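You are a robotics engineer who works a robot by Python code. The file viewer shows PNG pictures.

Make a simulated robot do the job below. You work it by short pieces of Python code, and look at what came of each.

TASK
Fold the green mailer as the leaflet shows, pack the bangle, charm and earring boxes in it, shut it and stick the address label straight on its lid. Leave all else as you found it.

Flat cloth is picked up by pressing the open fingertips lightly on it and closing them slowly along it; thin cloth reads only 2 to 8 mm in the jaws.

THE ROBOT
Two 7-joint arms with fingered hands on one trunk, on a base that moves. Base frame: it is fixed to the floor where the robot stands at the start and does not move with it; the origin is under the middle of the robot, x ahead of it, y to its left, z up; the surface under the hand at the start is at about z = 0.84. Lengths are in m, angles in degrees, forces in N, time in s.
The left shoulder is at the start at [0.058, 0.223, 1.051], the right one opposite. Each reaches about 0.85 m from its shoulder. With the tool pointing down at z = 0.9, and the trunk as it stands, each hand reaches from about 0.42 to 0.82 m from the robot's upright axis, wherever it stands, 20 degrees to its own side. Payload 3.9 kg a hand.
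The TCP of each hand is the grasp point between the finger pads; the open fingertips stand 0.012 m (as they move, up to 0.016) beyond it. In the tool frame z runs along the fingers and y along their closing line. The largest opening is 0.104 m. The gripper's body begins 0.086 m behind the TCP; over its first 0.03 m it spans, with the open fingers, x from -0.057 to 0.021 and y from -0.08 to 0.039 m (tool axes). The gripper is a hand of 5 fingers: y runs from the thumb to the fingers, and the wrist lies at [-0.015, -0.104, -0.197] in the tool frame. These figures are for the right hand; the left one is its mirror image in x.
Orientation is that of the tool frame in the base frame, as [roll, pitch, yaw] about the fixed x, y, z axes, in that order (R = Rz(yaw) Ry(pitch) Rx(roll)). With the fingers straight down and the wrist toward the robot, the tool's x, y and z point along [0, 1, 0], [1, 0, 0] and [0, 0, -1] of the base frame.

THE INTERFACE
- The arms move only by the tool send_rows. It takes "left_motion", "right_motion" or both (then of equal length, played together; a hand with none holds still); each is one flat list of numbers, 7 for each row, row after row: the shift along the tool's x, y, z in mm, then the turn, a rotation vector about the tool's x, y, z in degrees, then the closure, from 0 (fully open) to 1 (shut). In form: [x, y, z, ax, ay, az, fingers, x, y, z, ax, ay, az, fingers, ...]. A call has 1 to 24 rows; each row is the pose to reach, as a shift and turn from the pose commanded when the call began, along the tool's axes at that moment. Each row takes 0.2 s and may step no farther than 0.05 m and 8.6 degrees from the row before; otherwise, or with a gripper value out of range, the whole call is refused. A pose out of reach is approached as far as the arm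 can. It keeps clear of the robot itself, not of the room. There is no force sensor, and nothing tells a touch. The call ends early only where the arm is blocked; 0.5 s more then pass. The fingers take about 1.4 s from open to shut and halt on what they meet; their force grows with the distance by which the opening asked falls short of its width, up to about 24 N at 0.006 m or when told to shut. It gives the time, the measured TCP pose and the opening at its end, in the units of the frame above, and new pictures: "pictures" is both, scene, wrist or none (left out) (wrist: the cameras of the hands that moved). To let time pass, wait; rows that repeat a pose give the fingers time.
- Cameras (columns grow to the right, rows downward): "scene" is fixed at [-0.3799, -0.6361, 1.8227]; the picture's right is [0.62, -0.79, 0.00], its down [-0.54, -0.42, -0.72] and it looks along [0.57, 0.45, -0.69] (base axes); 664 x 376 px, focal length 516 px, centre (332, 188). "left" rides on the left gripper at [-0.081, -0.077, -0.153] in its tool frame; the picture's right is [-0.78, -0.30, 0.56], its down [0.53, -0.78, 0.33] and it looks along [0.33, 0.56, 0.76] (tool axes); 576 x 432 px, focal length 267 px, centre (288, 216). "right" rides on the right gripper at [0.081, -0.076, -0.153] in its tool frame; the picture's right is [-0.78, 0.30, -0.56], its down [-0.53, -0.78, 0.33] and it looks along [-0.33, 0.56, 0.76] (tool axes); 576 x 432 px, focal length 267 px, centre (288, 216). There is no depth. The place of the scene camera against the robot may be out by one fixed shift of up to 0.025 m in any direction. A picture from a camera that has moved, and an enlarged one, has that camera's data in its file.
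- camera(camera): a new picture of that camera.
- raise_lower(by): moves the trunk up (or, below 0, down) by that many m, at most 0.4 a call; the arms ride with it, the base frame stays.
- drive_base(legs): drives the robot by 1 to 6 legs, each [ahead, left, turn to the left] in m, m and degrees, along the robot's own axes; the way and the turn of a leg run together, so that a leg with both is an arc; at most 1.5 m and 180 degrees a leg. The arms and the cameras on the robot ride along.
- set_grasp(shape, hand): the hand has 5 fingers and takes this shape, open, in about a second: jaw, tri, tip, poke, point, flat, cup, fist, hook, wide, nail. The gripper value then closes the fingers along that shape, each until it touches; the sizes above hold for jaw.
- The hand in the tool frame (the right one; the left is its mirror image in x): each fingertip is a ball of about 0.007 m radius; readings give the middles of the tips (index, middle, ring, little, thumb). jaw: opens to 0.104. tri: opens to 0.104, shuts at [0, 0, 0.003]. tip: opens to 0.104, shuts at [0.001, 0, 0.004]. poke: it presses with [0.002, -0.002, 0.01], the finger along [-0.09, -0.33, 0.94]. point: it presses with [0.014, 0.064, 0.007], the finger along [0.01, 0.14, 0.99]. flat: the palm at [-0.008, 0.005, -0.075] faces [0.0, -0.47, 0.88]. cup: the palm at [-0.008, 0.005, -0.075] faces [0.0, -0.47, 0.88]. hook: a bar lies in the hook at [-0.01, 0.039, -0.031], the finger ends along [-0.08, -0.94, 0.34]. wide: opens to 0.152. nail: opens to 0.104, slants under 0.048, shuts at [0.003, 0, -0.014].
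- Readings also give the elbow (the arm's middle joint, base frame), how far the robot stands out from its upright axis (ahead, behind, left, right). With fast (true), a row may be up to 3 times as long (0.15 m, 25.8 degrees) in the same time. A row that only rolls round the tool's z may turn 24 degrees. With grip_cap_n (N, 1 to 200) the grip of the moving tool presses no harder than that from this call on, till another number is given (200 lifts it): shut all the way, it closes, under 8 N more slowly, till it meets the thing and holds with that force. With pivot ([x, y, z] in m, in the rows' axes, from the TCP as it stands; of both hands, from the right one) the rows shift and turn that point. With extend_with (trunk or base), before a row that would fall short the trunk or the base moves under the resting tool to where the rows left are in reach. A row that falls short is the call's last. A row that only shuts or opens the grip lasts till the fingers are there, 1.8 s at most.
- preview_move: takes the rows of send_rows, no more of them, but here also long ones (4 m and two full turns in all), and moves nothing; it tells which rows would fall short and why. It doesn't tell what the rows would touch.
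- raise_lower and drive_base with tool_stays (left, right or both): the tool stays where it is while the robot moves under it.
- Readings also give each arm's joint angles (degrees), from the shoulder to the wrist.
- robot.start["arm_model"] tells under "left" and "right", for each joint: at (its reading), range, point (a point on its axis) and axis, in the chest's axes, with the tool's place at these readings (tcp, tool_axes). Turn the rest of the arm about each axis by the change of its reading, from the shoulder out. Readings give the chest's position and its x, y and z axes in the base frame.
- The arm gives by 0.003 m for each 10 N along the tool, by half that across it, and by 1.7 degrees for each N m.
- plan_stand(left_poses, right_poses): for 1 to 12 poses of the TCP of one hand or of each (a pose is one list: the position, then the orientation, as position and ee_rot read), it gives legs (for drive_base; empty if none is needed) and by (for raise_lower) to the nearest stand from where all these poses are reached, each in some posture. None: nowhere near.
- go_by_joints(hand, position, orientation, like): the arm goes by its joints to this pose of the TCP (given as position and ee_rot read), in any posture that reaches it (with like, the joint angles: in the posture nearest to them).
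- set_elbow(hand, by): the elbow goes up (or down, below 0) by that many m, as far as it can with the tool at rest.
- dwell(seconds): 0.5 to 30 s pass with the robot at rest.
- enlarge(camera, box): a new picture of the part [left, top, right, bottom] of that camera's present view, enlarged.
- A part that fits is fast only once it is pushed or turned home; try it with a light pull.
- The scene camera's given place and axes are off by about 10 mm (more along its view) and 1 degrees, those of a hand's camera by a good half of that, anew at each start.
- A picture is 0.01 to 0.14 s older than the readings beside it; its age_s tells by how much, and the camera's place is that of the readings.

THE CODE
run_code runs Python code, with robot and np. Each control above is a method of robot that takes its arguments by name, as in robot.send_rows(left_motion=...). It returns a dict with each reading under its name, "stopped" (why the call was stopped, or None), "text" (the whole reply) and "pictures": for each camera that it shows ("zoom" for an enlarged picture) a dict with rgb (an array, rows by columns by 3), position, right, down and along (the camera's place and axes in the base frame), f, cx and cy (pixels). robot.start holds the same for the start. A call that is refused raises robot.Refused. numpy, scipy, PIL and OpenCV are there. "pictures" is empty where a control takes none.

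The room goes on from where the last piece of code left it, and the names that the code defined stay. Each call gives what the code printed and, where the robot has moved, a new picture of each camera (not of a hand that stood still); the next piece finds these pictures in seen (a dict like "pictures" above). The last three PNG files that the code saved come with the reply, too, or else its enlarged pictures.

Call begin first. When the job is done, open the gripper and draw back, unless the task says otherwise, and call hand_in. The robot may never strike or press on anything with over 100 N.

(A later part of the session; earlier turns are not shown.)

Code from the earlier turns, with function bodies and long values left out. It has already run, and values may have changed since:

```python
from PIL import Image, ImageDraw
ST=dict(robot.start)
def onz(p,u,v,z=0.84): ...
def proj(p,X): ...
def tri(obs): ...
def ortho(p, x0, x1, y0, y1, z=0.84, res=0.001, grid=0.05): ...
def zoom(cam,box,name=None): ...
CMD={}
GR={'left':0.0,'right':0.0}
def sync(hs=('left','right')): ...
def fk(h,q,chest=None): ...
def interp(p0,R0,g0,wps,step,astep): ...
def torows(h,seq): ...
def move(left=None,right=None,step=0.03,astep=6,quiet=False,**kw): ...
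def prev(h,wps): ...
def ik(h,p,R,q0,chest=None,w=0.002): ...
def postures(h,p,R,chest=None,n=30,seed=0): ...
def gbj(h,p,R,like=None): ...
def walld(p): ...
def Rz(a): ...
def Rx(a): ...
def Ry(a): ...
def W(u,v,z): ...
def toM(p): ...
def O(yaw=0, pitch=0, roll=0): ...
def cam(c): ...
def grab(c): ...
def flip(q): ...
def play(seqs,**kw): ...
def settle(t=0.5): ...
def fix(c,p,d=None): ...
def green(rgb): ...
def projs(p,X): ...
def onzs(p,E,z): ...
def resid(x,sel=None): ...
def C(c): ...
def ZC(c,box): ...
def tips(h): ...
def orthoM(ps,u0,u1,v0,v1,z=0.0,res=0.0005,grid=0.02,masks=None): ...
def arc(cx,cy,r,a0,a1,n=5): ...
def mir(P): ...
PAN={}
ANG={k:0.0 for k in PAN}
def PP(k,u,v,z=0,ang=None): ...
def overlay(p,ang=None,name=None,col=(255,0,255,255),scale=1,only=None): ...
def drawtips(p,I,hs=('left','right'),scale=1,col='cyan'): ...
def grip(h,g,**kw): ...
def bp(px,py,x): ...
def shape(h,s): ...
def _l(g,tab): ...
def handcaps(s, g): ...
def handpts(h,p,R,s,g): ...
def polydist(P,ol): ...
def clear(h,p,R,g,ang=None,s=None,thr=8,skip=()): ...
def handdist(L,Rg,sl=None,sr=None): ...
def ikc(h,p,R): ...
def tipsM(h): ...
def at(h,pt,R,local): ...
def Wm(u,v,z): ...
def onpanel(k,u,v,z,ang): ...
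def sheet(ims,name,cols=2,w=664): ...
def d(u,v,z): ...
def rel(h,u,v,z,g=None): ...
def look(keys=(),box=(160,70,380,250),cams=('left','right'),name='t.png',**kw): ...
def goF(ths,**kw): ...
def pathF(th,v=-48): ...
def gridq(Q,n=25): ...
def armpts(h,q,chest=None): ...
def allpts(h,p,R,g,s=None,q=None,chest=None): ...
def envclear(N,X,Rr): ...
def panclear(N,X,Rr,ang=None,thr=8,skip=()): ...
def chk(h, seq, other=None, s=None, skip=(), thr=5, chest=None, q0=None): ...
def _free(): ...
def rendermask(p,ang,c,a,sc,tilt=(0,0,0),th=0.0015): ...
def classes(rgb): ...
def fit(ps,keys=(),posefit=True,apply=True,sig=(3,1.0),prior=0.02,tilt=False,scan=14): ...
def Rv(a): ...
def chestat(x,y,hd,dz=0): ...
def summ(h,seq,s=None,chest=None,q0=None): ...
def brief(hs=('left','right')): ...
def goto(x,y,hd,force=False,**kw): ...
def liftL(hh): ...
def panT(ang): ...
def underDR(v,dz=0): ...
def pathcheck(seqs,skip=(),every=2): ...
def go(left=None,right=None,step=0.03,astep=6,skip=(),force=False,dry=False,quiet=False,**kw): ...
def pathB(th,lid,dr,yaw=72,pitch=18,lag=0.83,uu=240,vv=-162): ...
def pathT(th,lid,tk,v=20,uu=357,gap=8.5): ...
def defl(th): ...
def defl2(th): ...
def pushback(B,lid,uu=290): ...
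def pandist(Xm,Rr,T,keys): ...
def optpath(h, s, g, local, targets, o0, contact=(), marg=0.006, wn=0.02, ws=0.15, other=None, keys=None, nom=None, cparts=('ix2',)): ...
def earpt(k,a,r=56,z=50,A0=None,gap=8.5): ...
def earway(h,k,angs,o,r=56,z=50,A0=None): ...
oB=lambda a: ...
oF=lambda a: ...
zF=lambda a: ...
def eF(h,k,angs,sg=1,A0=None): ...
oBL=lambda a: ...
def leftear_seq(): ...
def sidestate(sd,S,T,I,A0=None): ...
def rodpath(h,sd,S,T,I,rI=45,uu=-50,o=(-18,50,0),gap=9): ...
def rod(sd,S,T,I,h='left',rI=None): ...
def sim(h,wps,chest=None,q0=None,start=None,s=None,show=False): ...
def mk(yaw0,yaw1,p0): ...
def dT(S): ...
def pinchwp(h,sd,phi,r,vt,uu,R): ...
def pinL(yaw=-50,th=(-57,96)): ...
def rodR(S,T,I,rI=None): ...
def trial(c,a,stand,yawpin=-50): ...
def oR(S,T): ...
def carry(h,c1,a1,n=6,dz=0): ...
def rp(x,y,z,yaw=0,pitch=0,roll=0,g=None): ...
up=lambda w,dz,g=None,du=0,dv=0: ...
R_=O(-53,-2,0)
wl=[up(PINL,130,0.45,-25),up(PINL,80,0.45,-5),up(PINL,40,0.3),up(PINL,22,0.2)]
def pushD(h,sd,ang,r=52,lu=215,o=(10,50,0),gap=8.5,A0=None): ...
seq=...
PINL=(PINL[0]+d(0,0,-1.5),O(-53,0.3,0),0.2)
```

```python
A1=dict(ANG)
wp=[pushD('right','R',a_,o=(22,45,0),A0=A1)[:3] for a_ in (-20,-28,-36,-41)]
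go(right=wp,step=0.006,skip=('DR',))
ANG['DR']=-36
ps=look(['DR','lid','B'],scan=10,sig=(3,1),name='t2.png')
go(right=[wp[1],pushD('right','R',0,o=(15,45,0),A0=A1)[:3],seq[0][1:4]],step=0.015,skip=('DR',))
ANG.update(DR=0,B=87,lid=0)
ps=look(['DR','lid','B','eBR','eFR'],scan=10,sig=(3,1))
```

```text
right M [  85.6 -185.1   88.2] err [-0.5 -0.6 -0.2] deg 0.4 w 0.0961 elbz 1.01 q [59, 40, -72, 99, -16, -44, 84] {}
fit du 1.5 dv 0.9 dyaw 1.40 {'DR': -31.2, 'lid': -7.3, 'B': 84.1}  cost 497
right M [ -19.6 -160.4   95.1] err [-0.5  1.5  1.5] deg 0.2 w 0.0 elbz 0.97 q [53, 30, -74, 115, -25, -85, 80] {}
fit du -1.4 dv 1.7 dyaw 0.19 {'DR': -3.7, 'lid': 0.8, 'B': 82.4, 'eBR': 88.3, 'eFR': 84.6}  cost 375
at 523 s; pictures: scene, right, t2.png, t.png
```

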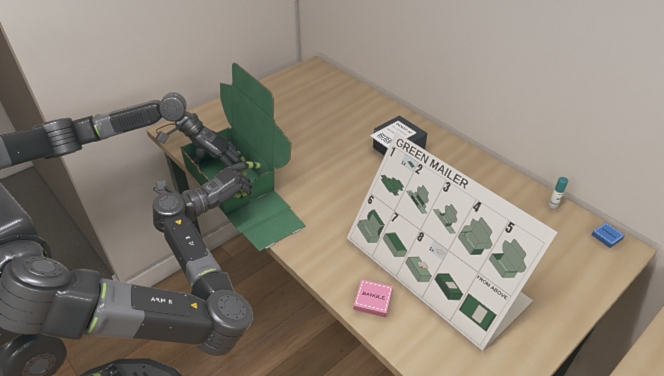

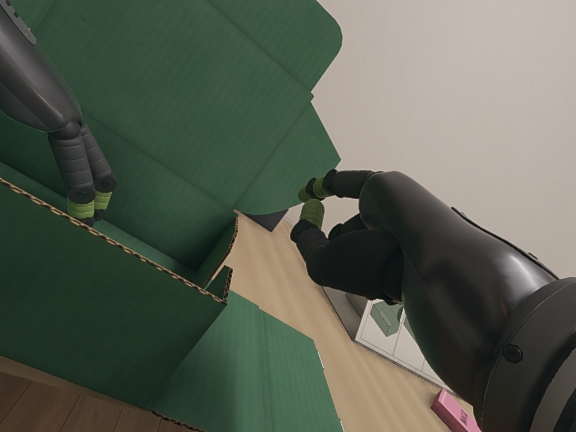

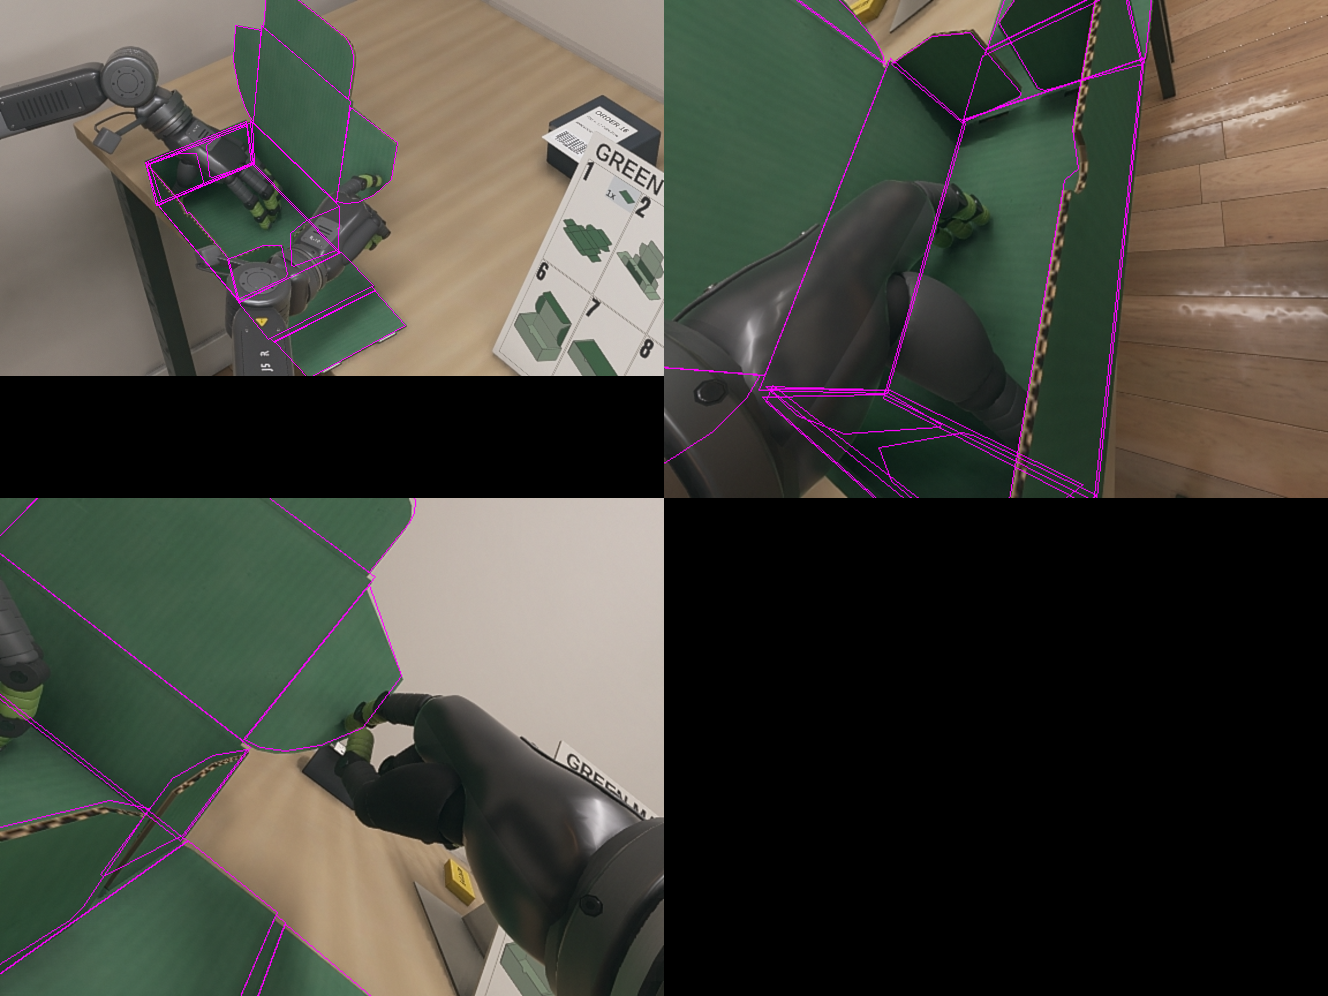

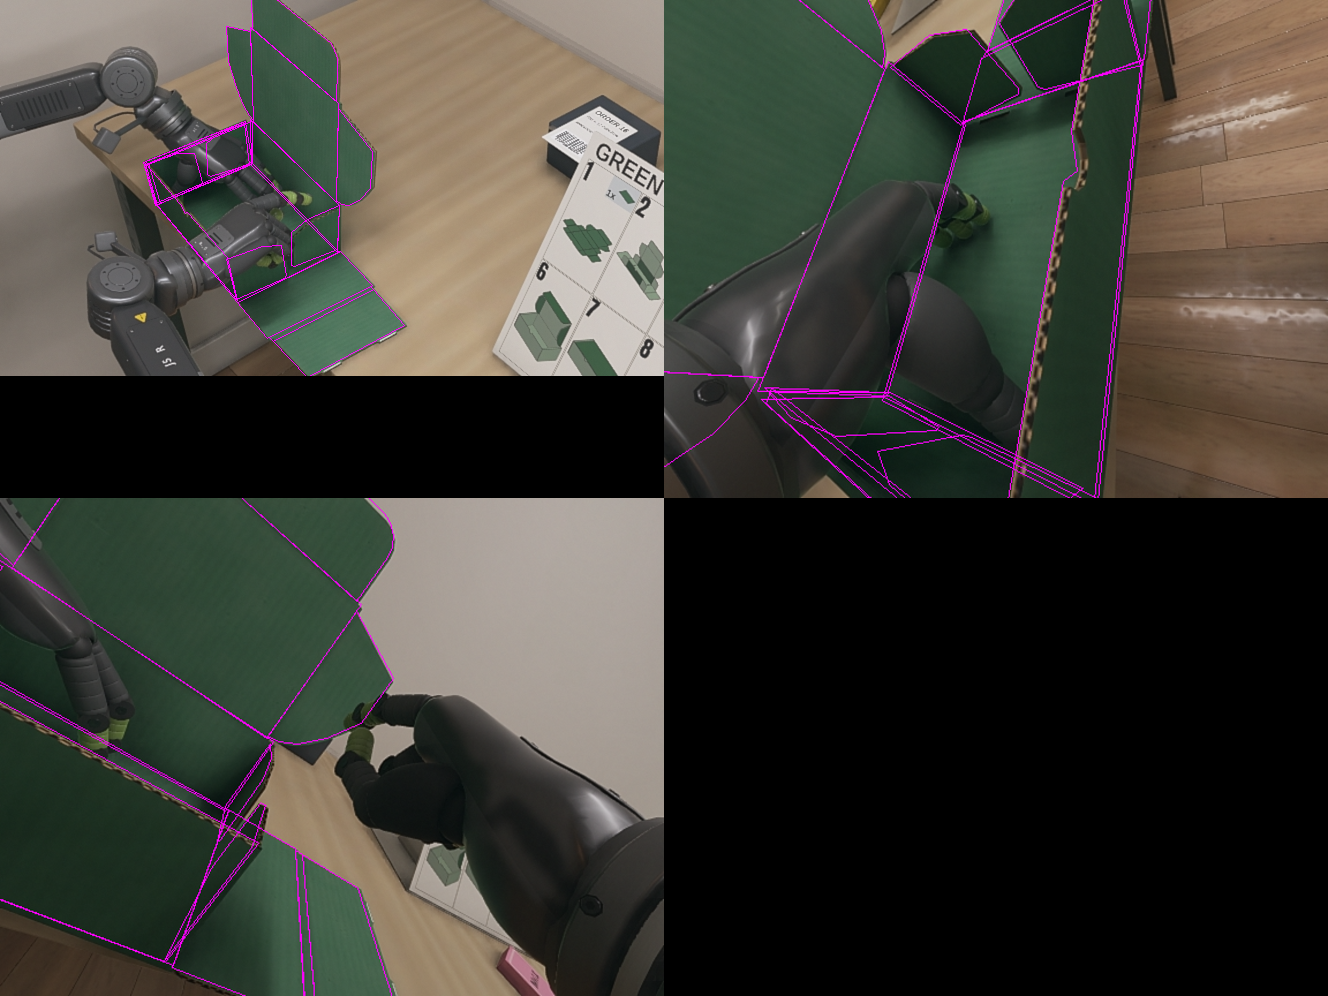

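```python
def rodR(S,T,I,rI=None):
    return rodpath('right','R',S,T,I,rI=rI or np.interp(S,[30,90],[45,52]),uu=np.interp(S,[15,70],[-56,-38]),o=oR(S,T),gap=np.interp(S,[0,20,45],[19,16,9]))
w0=rodR(0,0,0); print(np.round(toM(w0[0])*1000))
wr=[(Wm(-110,-220,80),O(8,45,0),0),up(w0[:3],70,0,-50),up(w0[:3],-8,0,-45),up(w0[:3],-10,0,0)]
sim('right',wr)
go(right=wr[:3],step=0.025)
go(right=wr[3:],step=0.01,skip=('IR',))
print(tipsM('right'))
ps=look(None,box=(180,140,360,280))
```

```text
[ -98. -272.  -64.]
err 0 margin 9 j6min 72 dq 5 {'table': 8} [34, 48, -86, 112, -51, -72, 109]
right M [-144.1 -275.9  -70.6] err [-1.  -3.9  0.9] deg 0.2 w 0.0 elbz 0.95 q [30, 50, -89, 118, -56, -78, 108] {}
right M [ -98.1 -271.1  -72.7] err [0.1 1.  0.8] deg 0.3 w 0.0 elbz 0.95 q [34, 48, -85, 113, -51, -72, 108] {}
[[ -56.4 -250.5  -27.7]
 [-141.5 -286.   -37.5]
 [-145.3 -302.8  -35.4]
 [-148.  -314.8  -31.9]
 [ -96.9 -254.1  -31.7]]
at 528 s; pictures: scene, right, t.png
```

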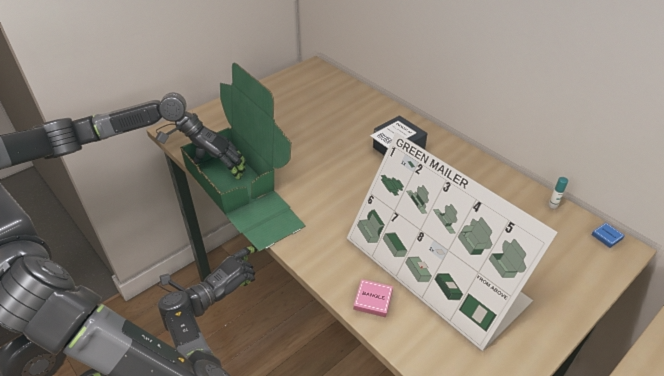

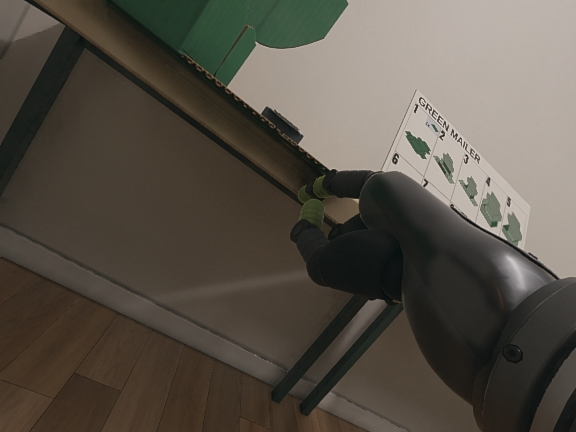

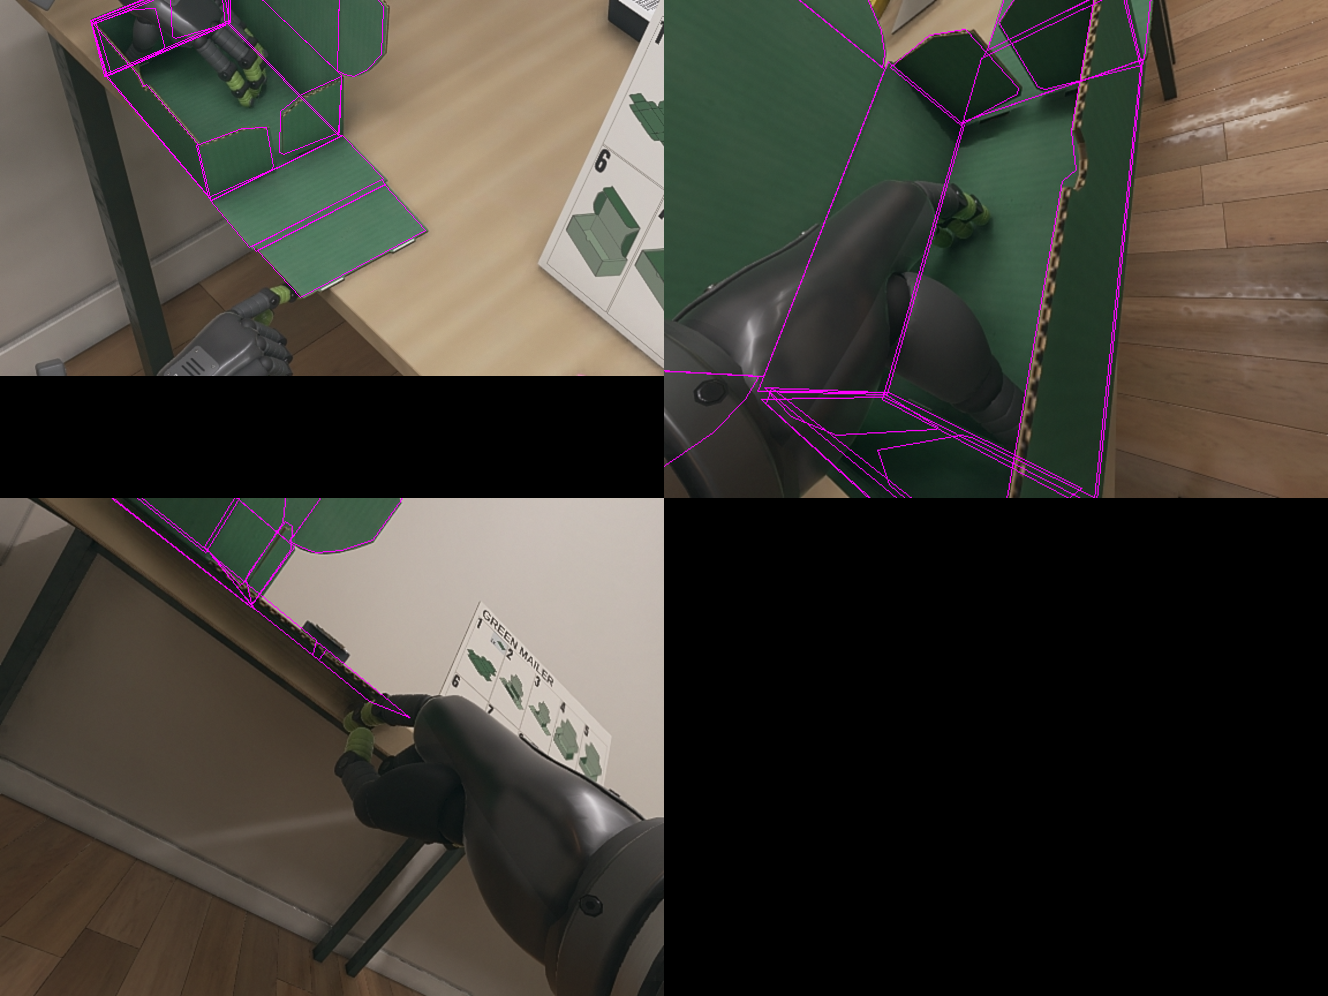

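```python
go(right=[rodR(S_,*dT(S_)) for S_ in (0,5,10,15,22,30)],step=0.012,skip='all')
ANG.update(SR=30,TR=9,IR=7)
ps=look(['SR','TR','IR'],scan=8,box=(160,90,380,270))
```

```text
right M [ -96.7 -259.1   29.9] err [-0.5 -2.   1.4] deg 0.1 w 0.0959 elbz 1.00 q [45, 56, -81, 131, -28, -70, 94] {}
fit du -0.1 dv 0.5 dyaw 0.05 {'SR': 32.1, 'TR': 6.8, 'IR': 9.8}  cost 177
at 531 s; pictures: scene, right, t.png
```

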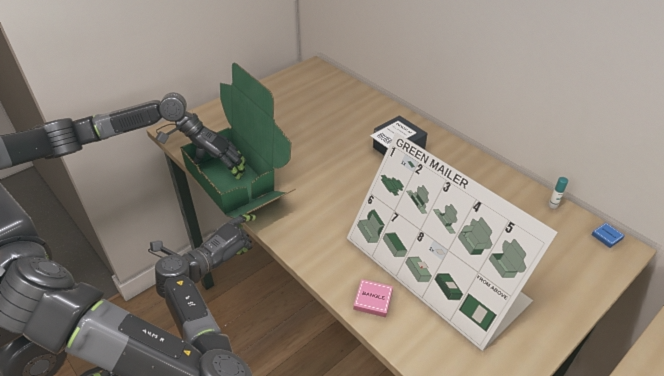

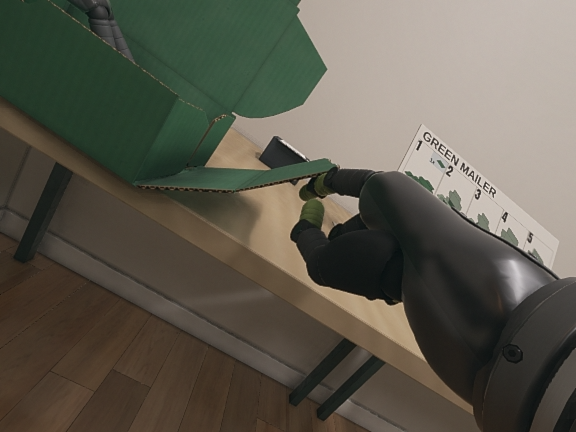

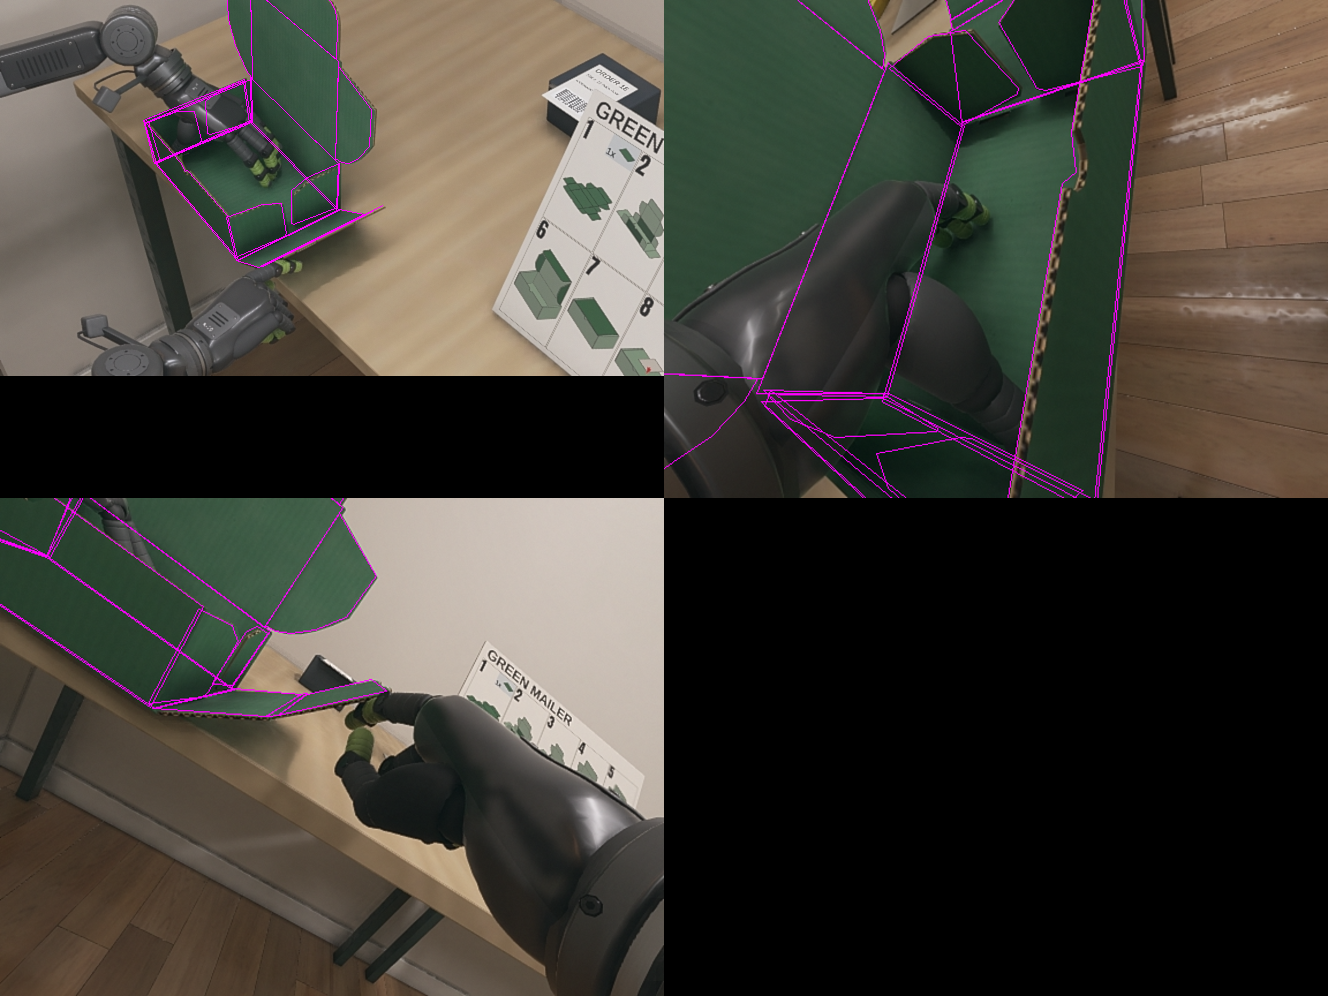

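```python
go(right=[rodR(S_,*dT(S_)) for S_ in (37,45,52,60,66,72,78,84,89)],step=0.012,skip='all')
ANG.update(SR=90,TR=7,IR=11,eFR=89,eBR=90)
ps=look(['SR','TR','IR','B'],scan=6,box=(160,70,380,250))
```

```text
right M [ -89.  -145.6  119.6] err [ 2.3 -2.1 -0.7] deg 0.1 w 0.0 elbz 1.06 q [73, 35, -73, 124, 28, -86, 73] {}
fit du 0.2 dv -1.4 dyaw 0.14 {'SR': 90.5, 'TR': 4.9, 'IR': 11.3, 'B': 82.3}  cost 234
at 535 s; pictures: scene, right, t.png
```

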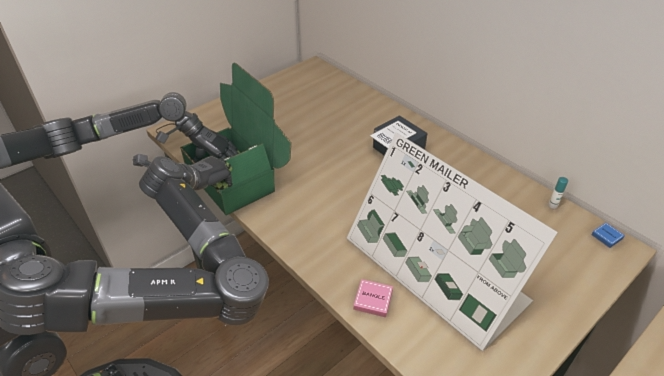

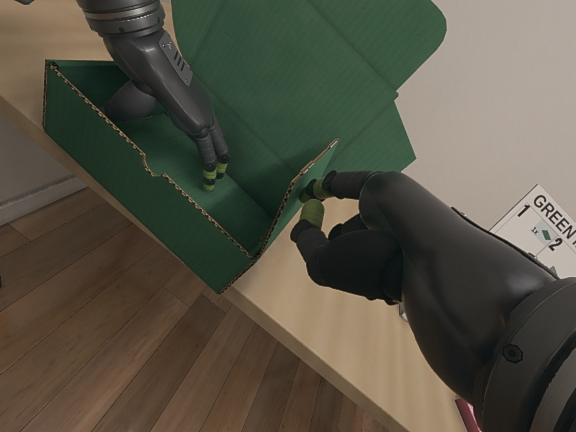

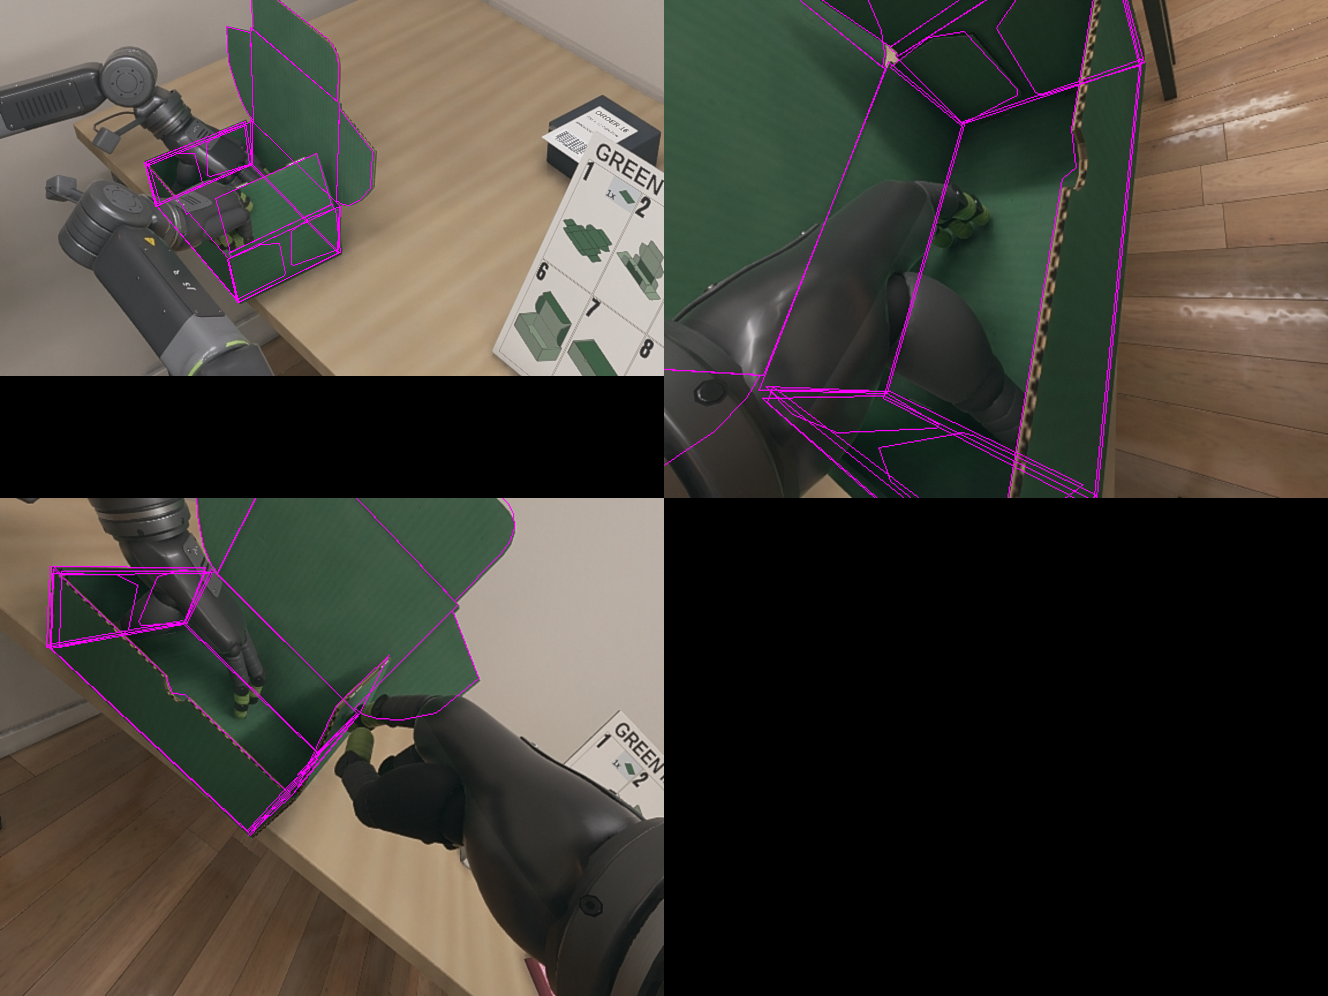

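```python
for T_ in (40,50,60,70):
    print(panclear(*allpts('left',*CMD['left'],GR['left'],q=ST['left_joint angles']),sidestate('R',90,T_,T_),thr=40,skip=[k for k in PAN if k not in('IR','TR')]))
go(right=[rodR(90,T_,I_) for T_,I_ in ((18,15),(25,22),(32,30),(40,37),(46,45),(49,49))],step=0.01,skip='all')
ANG.update(SR=90,TR=43,IR=52)
ps=look(['SR','TR','IR','B'],scan=6,box=(160,70,380,250)); print(tipsM('right')[0])
```

```text
{}
{'IR': ('ix0', 30, 'in')}
{'IR': ('ix1', 29, 'out')}
{}
right M [-92.6 -94.2  81.1] err [0.9 0.7 0.5] deg 0.5 w 0.0 elbz 1.05 q [74, 23, -76, 110, 36, -89, 70] {}
fit du 1.5 dv 0.0 dyaw -0.00 {'SR': 96.0, 'TR': 44.2, 'IR': 40.2, 'B': 82.9}  cost 236
[-37.8 -61.5  85.9]
at 538 s; pictures: scene, right, t.png
```

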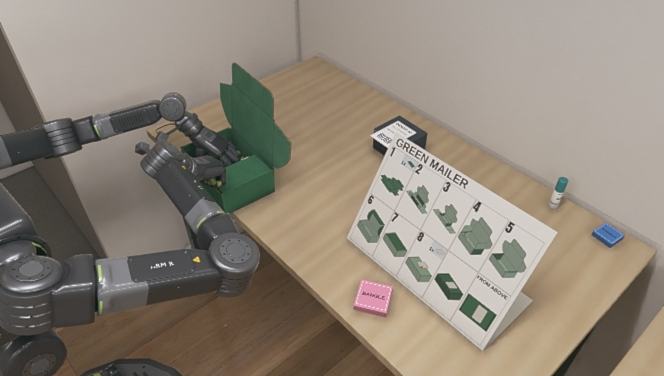

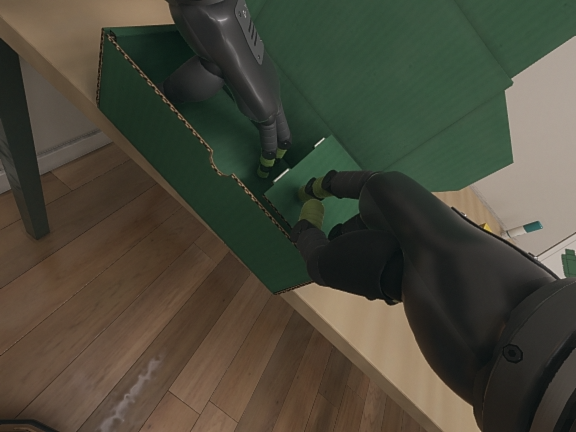

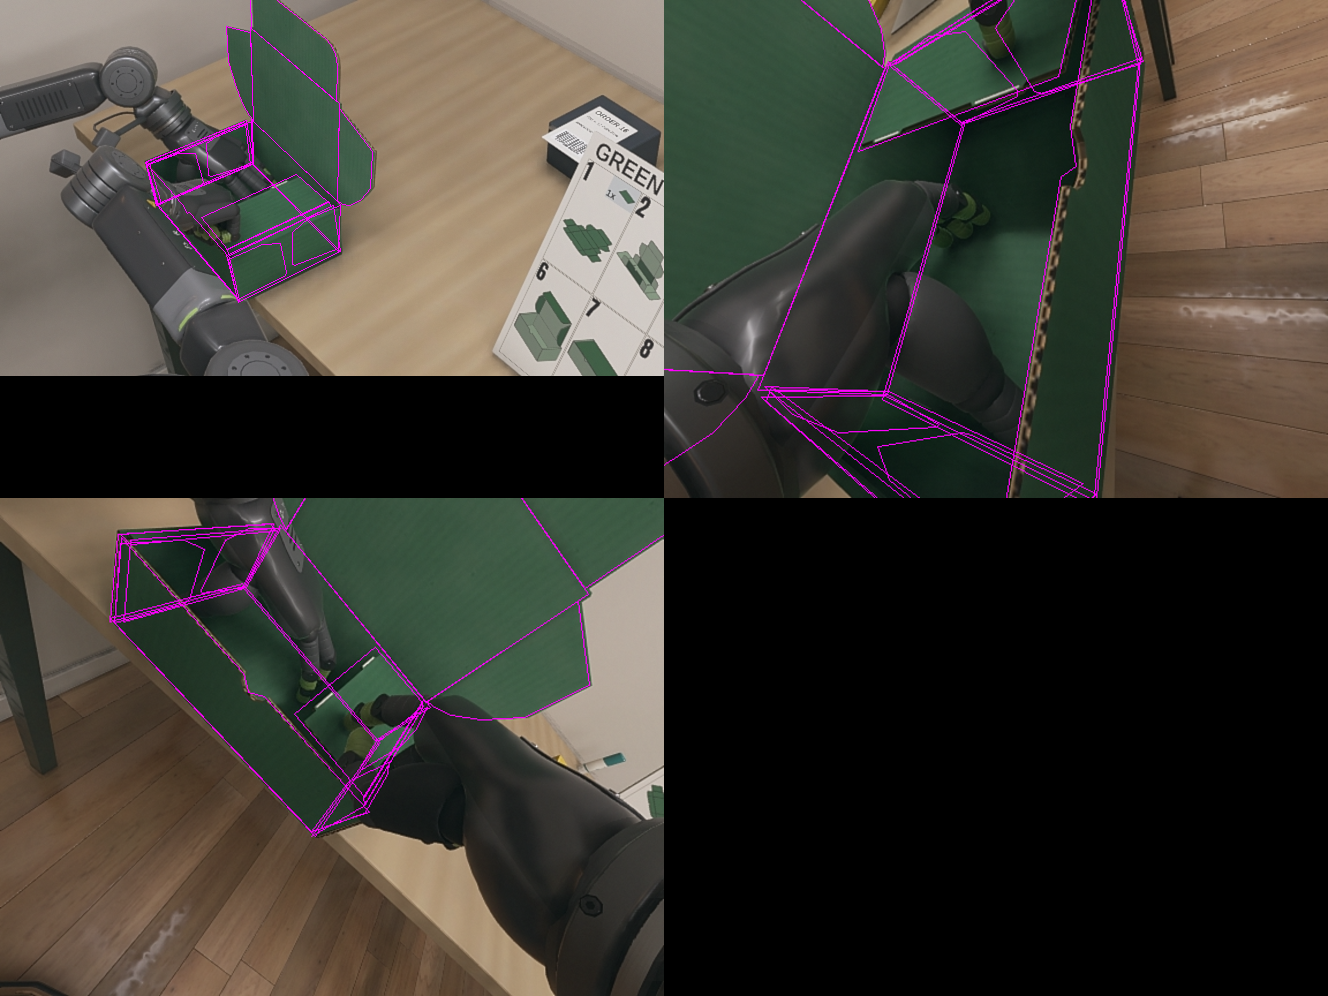

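```python
ANG.update(SR=90,TR=43,IR=50)
pt0=toM(CMD['right'][0]+CMD['right'][1]@np.array([14,63,0])/1000)*1000; print(pt0)
SW=[]
for t in np.linspace(0,1,13)[1:]:
    o_=np.array(oR(90,49))*(1-t)+np.array([90,3,-8])*t; R_=O(*o_)
    SW.append((at('right',pt0,R_,(-14,63,0)),R_,0.0))
print(prev('right',SW+[(Wm(-25,-117,22),O(90,0,-4),0.0)])[:200])
go(right=SW[:6],step=0.012,astep=6,skip='all')
go(right=SW[6:],step=0.012,astep=6,skip='all')
print(tipsM('right'))
ps=look(None)
```

```text
[-39.486  -62.2169  84.9239]
every row is in reach
right fingertips at the last pose, as now bent (base frame): [[0.239, 0.217, 0.864], [0.239, 0.145, 0.923], [0.253, 0.138, 0.929], [0.265, 0.135, 0.935], [0.226, 0.188, 0.891]]
right M [ -67.  -120.2   82.6] err [-1.8  1.1  0.5] deg 0.4 w 0.0961 elbz 1.08 q [76, 34, -75, 105, 58, -62, 25] {}
right M [ -25.1 -125.5   83.5] err [ 0.5 -0.2 -0.1] deg 0.2 w 0.0 elbz 1.08 q [77, 31, -71, 83, 91, -61, -38] {}
[[ -39.5  -62.7   85.7]
 [ -24.2 -135.7  140.4]
 [  -8.9 -138.8  148.1]
 [   1.7 -139.8  155.2]
 [ -45.4  -95.5  109.2]]
at 541 s; pictures: scene, right, t.png
```

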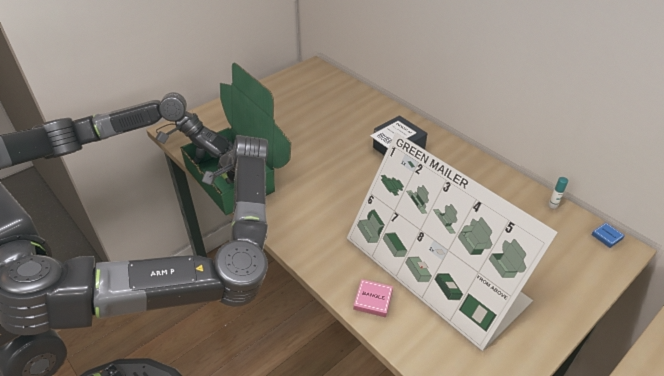

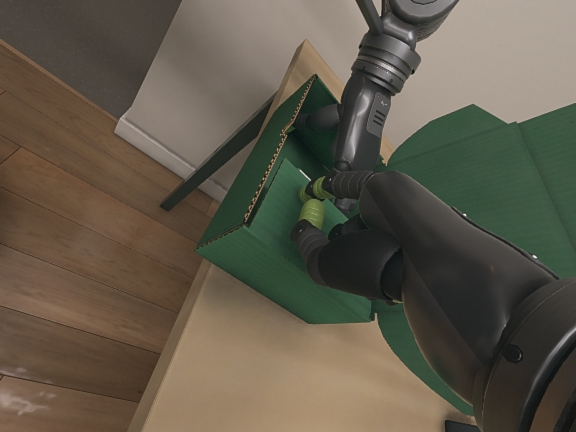

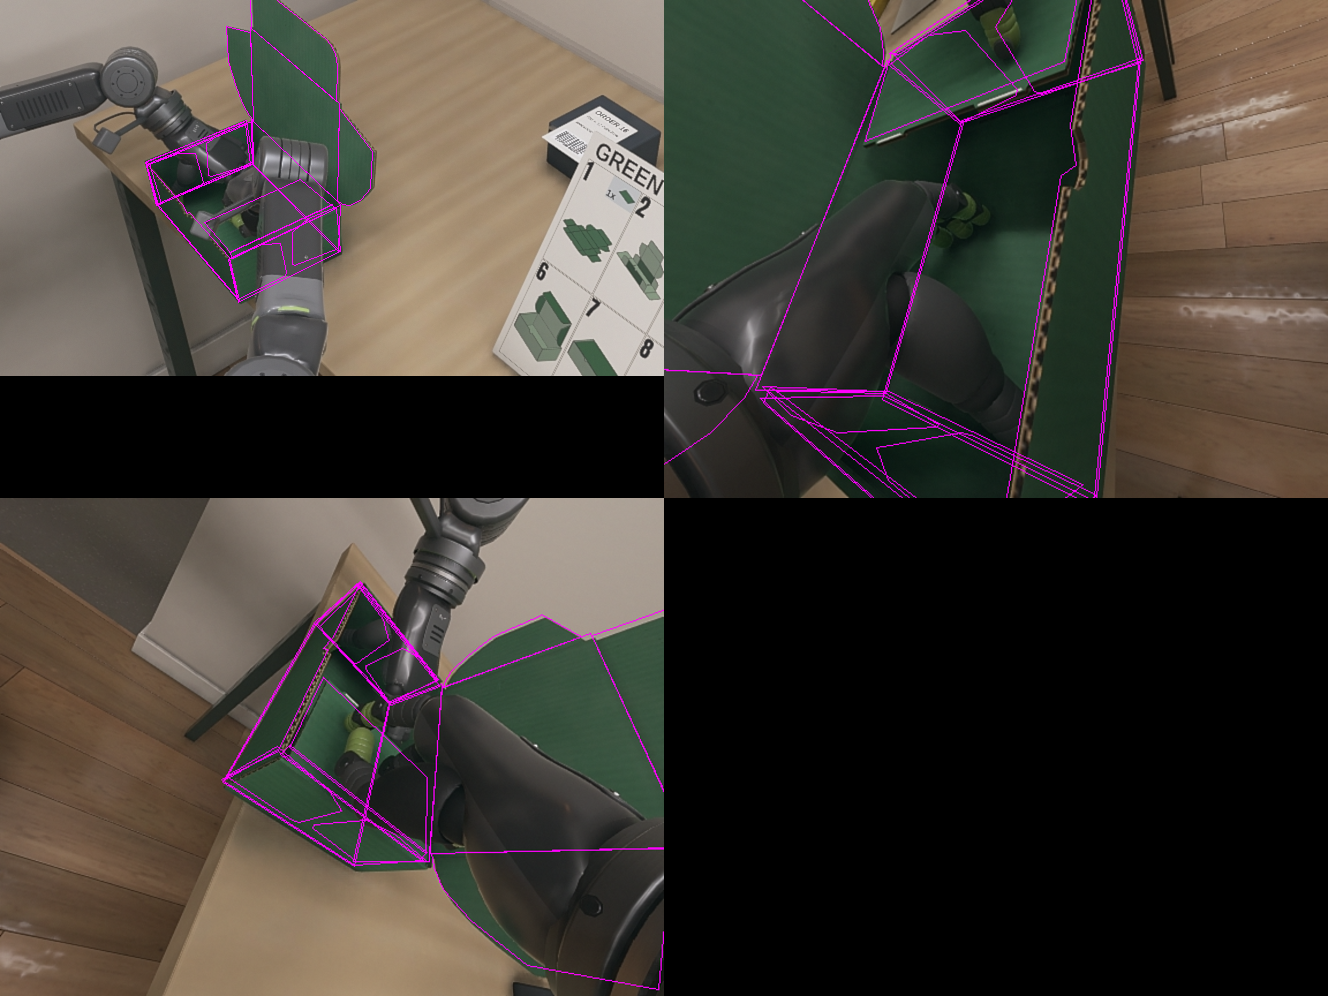

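```python
go(right=rel('right',0,0,4),skip='all',quiet=True)
shape('right','jaw'); print(tipsM('right'))
def RfR(p,r=-6): return O(90,p,r)
PW=[pinchwp('right','R',ph,r_,vt,-32,RfR(pt_)) for ph,r_,vt,pt_ in ((8,50,172,2),(13,51,160,2),(18,52,148,2),(23,53,139,1),(29,54,133,0),(37,56,131.5,-1),(45,58,131,-2),(53,60,131,-3),(61,62,131,-4),(68,64,131,-4))]
print([(np.round(toM(w[0])*1000).tolist(),round(w[2],3)) for w in PW])
go(right=PW,step=0.03,skip='all',grip_cap_n=200)
print(tipsM('right'))
ANG.update(SR=90,TR=78,IR=80)
pz=ZC('left',(170,10,400,182))
sheet([overlay(pz,only=['IR','base']),Image.fromarray(pz['rgb'])],'t.png')
```

```text
[[ -28.7  -66.9   86.8]
 [ -12.2  -76.    87.6]
 [   1.6  -71.9   91.5]
 [  17.8  -81.2  108.9]
 [ -24.  -179.1   81.5]]
[([-26.0, -118.0, 85.0], 0.109), ([-26.0, -111.0, 80.0], 0.215), ([-26.0, -105.0, 76.0], 0.326), ([-26.0, -101.0, 72.0], 0.412), ([-26.0, -98.0, 66.0], 0.477), ([-26.0, -98.0, 59.0], 0.506), ([-26.0, -99.0, 51.0], 0.538), ([-26.0, -101.0, 44.0], 0.578), ([-26.0, -103.0, 37.0], 0.63), ([-26.0, -106.0, 31.0], 0.684)]
right M [ -27.2 -104.7   30.4] err [-0.8  1.6 -0.2] deg 0.2 w 0.0454 elbz 1.07 q [77, 24, -76, 76, 88, -62, -37] {}
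[[ -32.8  -72.2   23.2]
 [ -15.3  -72.4   25. ]
 [   0.6  -76.9   31.1]
 [  13.9  -76.2   44.6]
 [ -27.5 -131.2   28.7]]
at 546 s; pictures: scene, right, t.png
```

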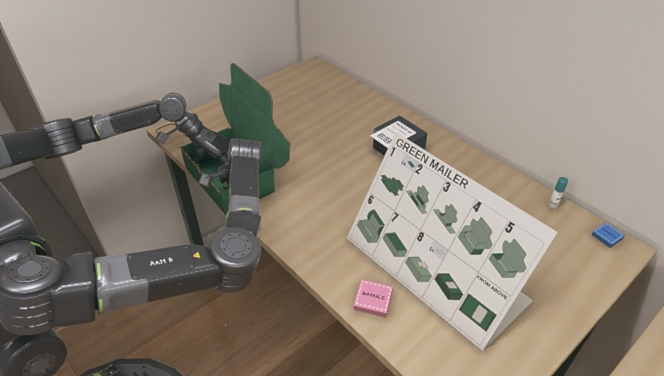

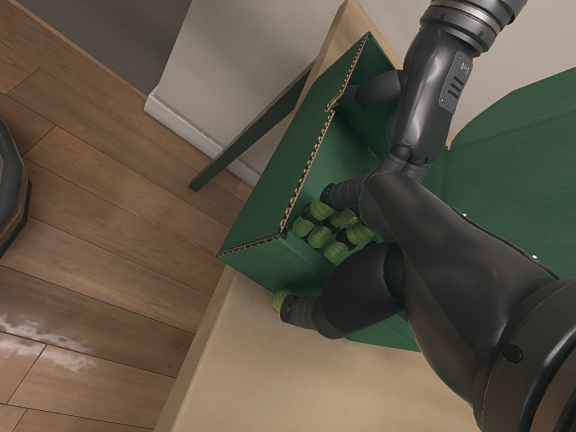

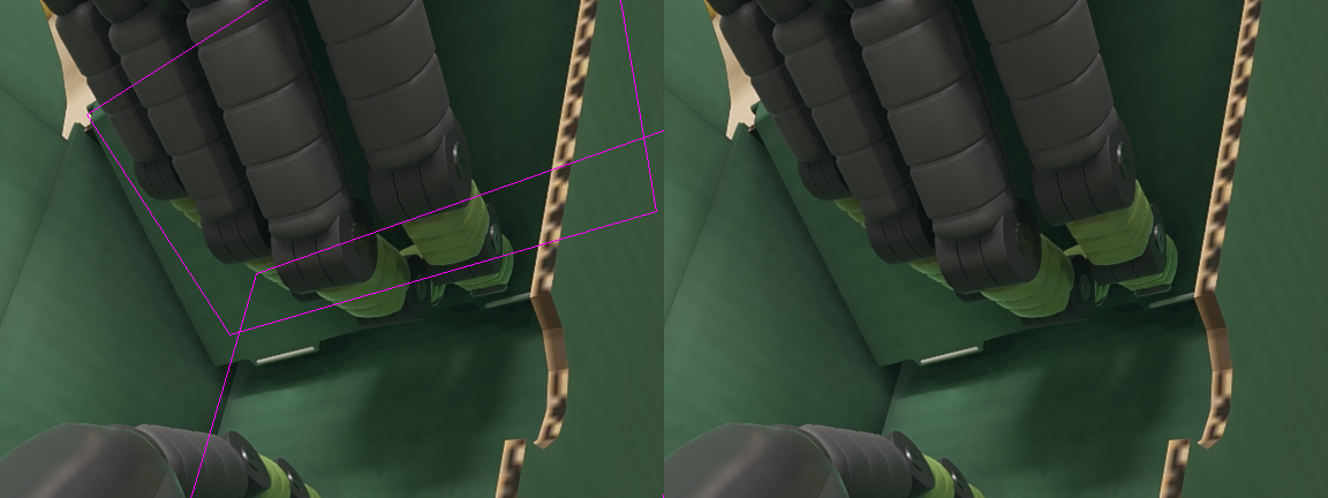

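```python
u_=-25
go(right=[(Wm(u_,-108,26),RfR(-4,-5),0.75),(Wm(u_,-110,24),RfR(-3,-4),0.83)],step=0.03,skip='all'); print(tipsM('right'))
go(right=[(Wm(u_,-113,24),RfR(0,-4),1.0),(Wm(u_,-115,24.5),RfR(3,-4),1.0),(Wm(u_,-117,25.5),RfR(6,-4),1.0)],step=0.03,skip='all')
settle(0.7); brief(['right']); print(tipsM('right'))
ANG.update(SR=90,TR=90,IR=90)
pz=ZC('left',(170,10,400,182))
sheet([overlay(pz,only=['IR','base']),Image.fromarray(pz['rgb'])],'t.png')
```

```text
right M [ -25.7 -108.5   30.2] err [-0.7  1.5  6.2] deg 0.4 w 0.0267 elbz 1.07 q [76, 24, -75, 74, 90, -63, -39] {}
[[ -31.7  -87.5   24.7]
 [ -14.5  -87.9   26.9]
 [   2.   -88.4   30.9]
 [  16.3  -86.8   44.2]
 [ -26.8 -123.    29.1]]
right M [ -25.4 -116.6   25.7] err [-0.4  0.4  0.2] deg 0.5 w 0.0234 elbz 1.05 q [71, 28, -70, 76, 95, -58, -45] {}
right M [ -25.7 -117.    25.6] err [-0.7 -0.   0.1] deg 0.4 w 0.0172 elbz 1.05 q [71, 28, -70, 76, 95, -58, -45] {}
[[ -32.1 -103.    24.2]
 [ -15.  -101.2   26.2]
 [   0.4 -102.6   30.2]
 [  14.3 -101.4   42.5]
 [ -26.7 -122.5   24.4]]
at 550 s; pictures: scene, right, t.png
```

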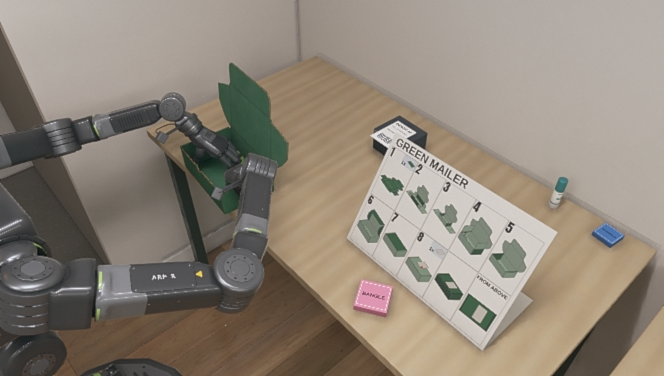

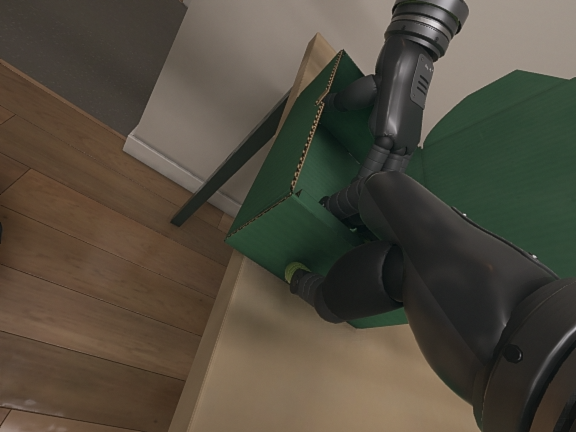

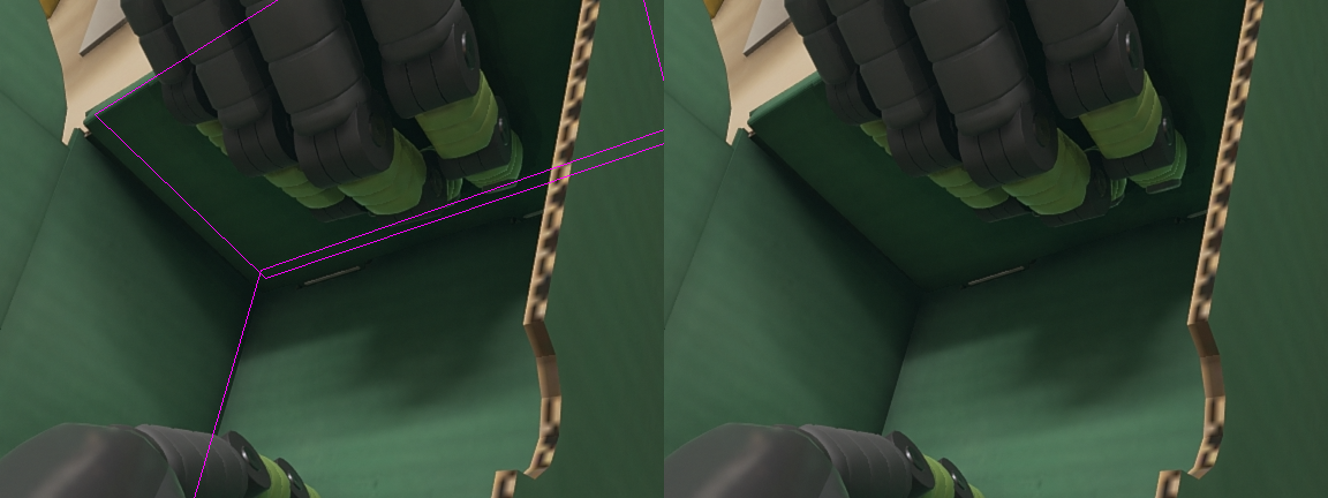

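```python
go(right=[(Wm(u_,-116,24.5),RfR(2,-4),1.0),(Wm(u_,-115,23.5),RfR(-3,-4),1.0)],step=0.03,skip='all')
go(right=[(Wm(u_,-115,24.5),RfR(-3,-4),0.6)],step=0.03,skip='all'); settle(0.6)
go(right=[(Wm(u_,-115,125),RfR(-3,-4),0.6)],step=0.02,skip='all')
p1=ZC('left',(240,50,400,170)); p2=ZC('left',(320,50,416,122))
sheet([Image.fromarray(p['rgb']) for p in (p1,p2)],'t2.png')
ps=look(['F','B','lid','DR'],scan=4)
```

```text
right M [ -25.5 -115.2   27.2] err [-0.5 -0.2  3.7] deg 0.5 w 0.0148 elbz 1.07 q [76, 25, -76, 74, 91, -62, -40] {}
right M [ -23.8 -115.7   24.4] err [ 1.2 -0.7 -0.1] deg 0.3 w 0.0186 elbz 1.07 q [76, 24, -76, 74, 91, -62, -40] {}
right M [ -24.3 -115.   125.1] err [0.7 0.  0.1] deg 0.2 w 0.0401 elbz 1.11 q [84, 25, -72, 76, 94, -71, -35] {}
fit du 1.0 dv 5.4 dyaw -0.38 {'F': 87.0, 'B': 81.2, 'lid': 4.7, 'DR': 0.1}  cost 239
at 554 s; pictures: scene, right, t2.png, t.png
```

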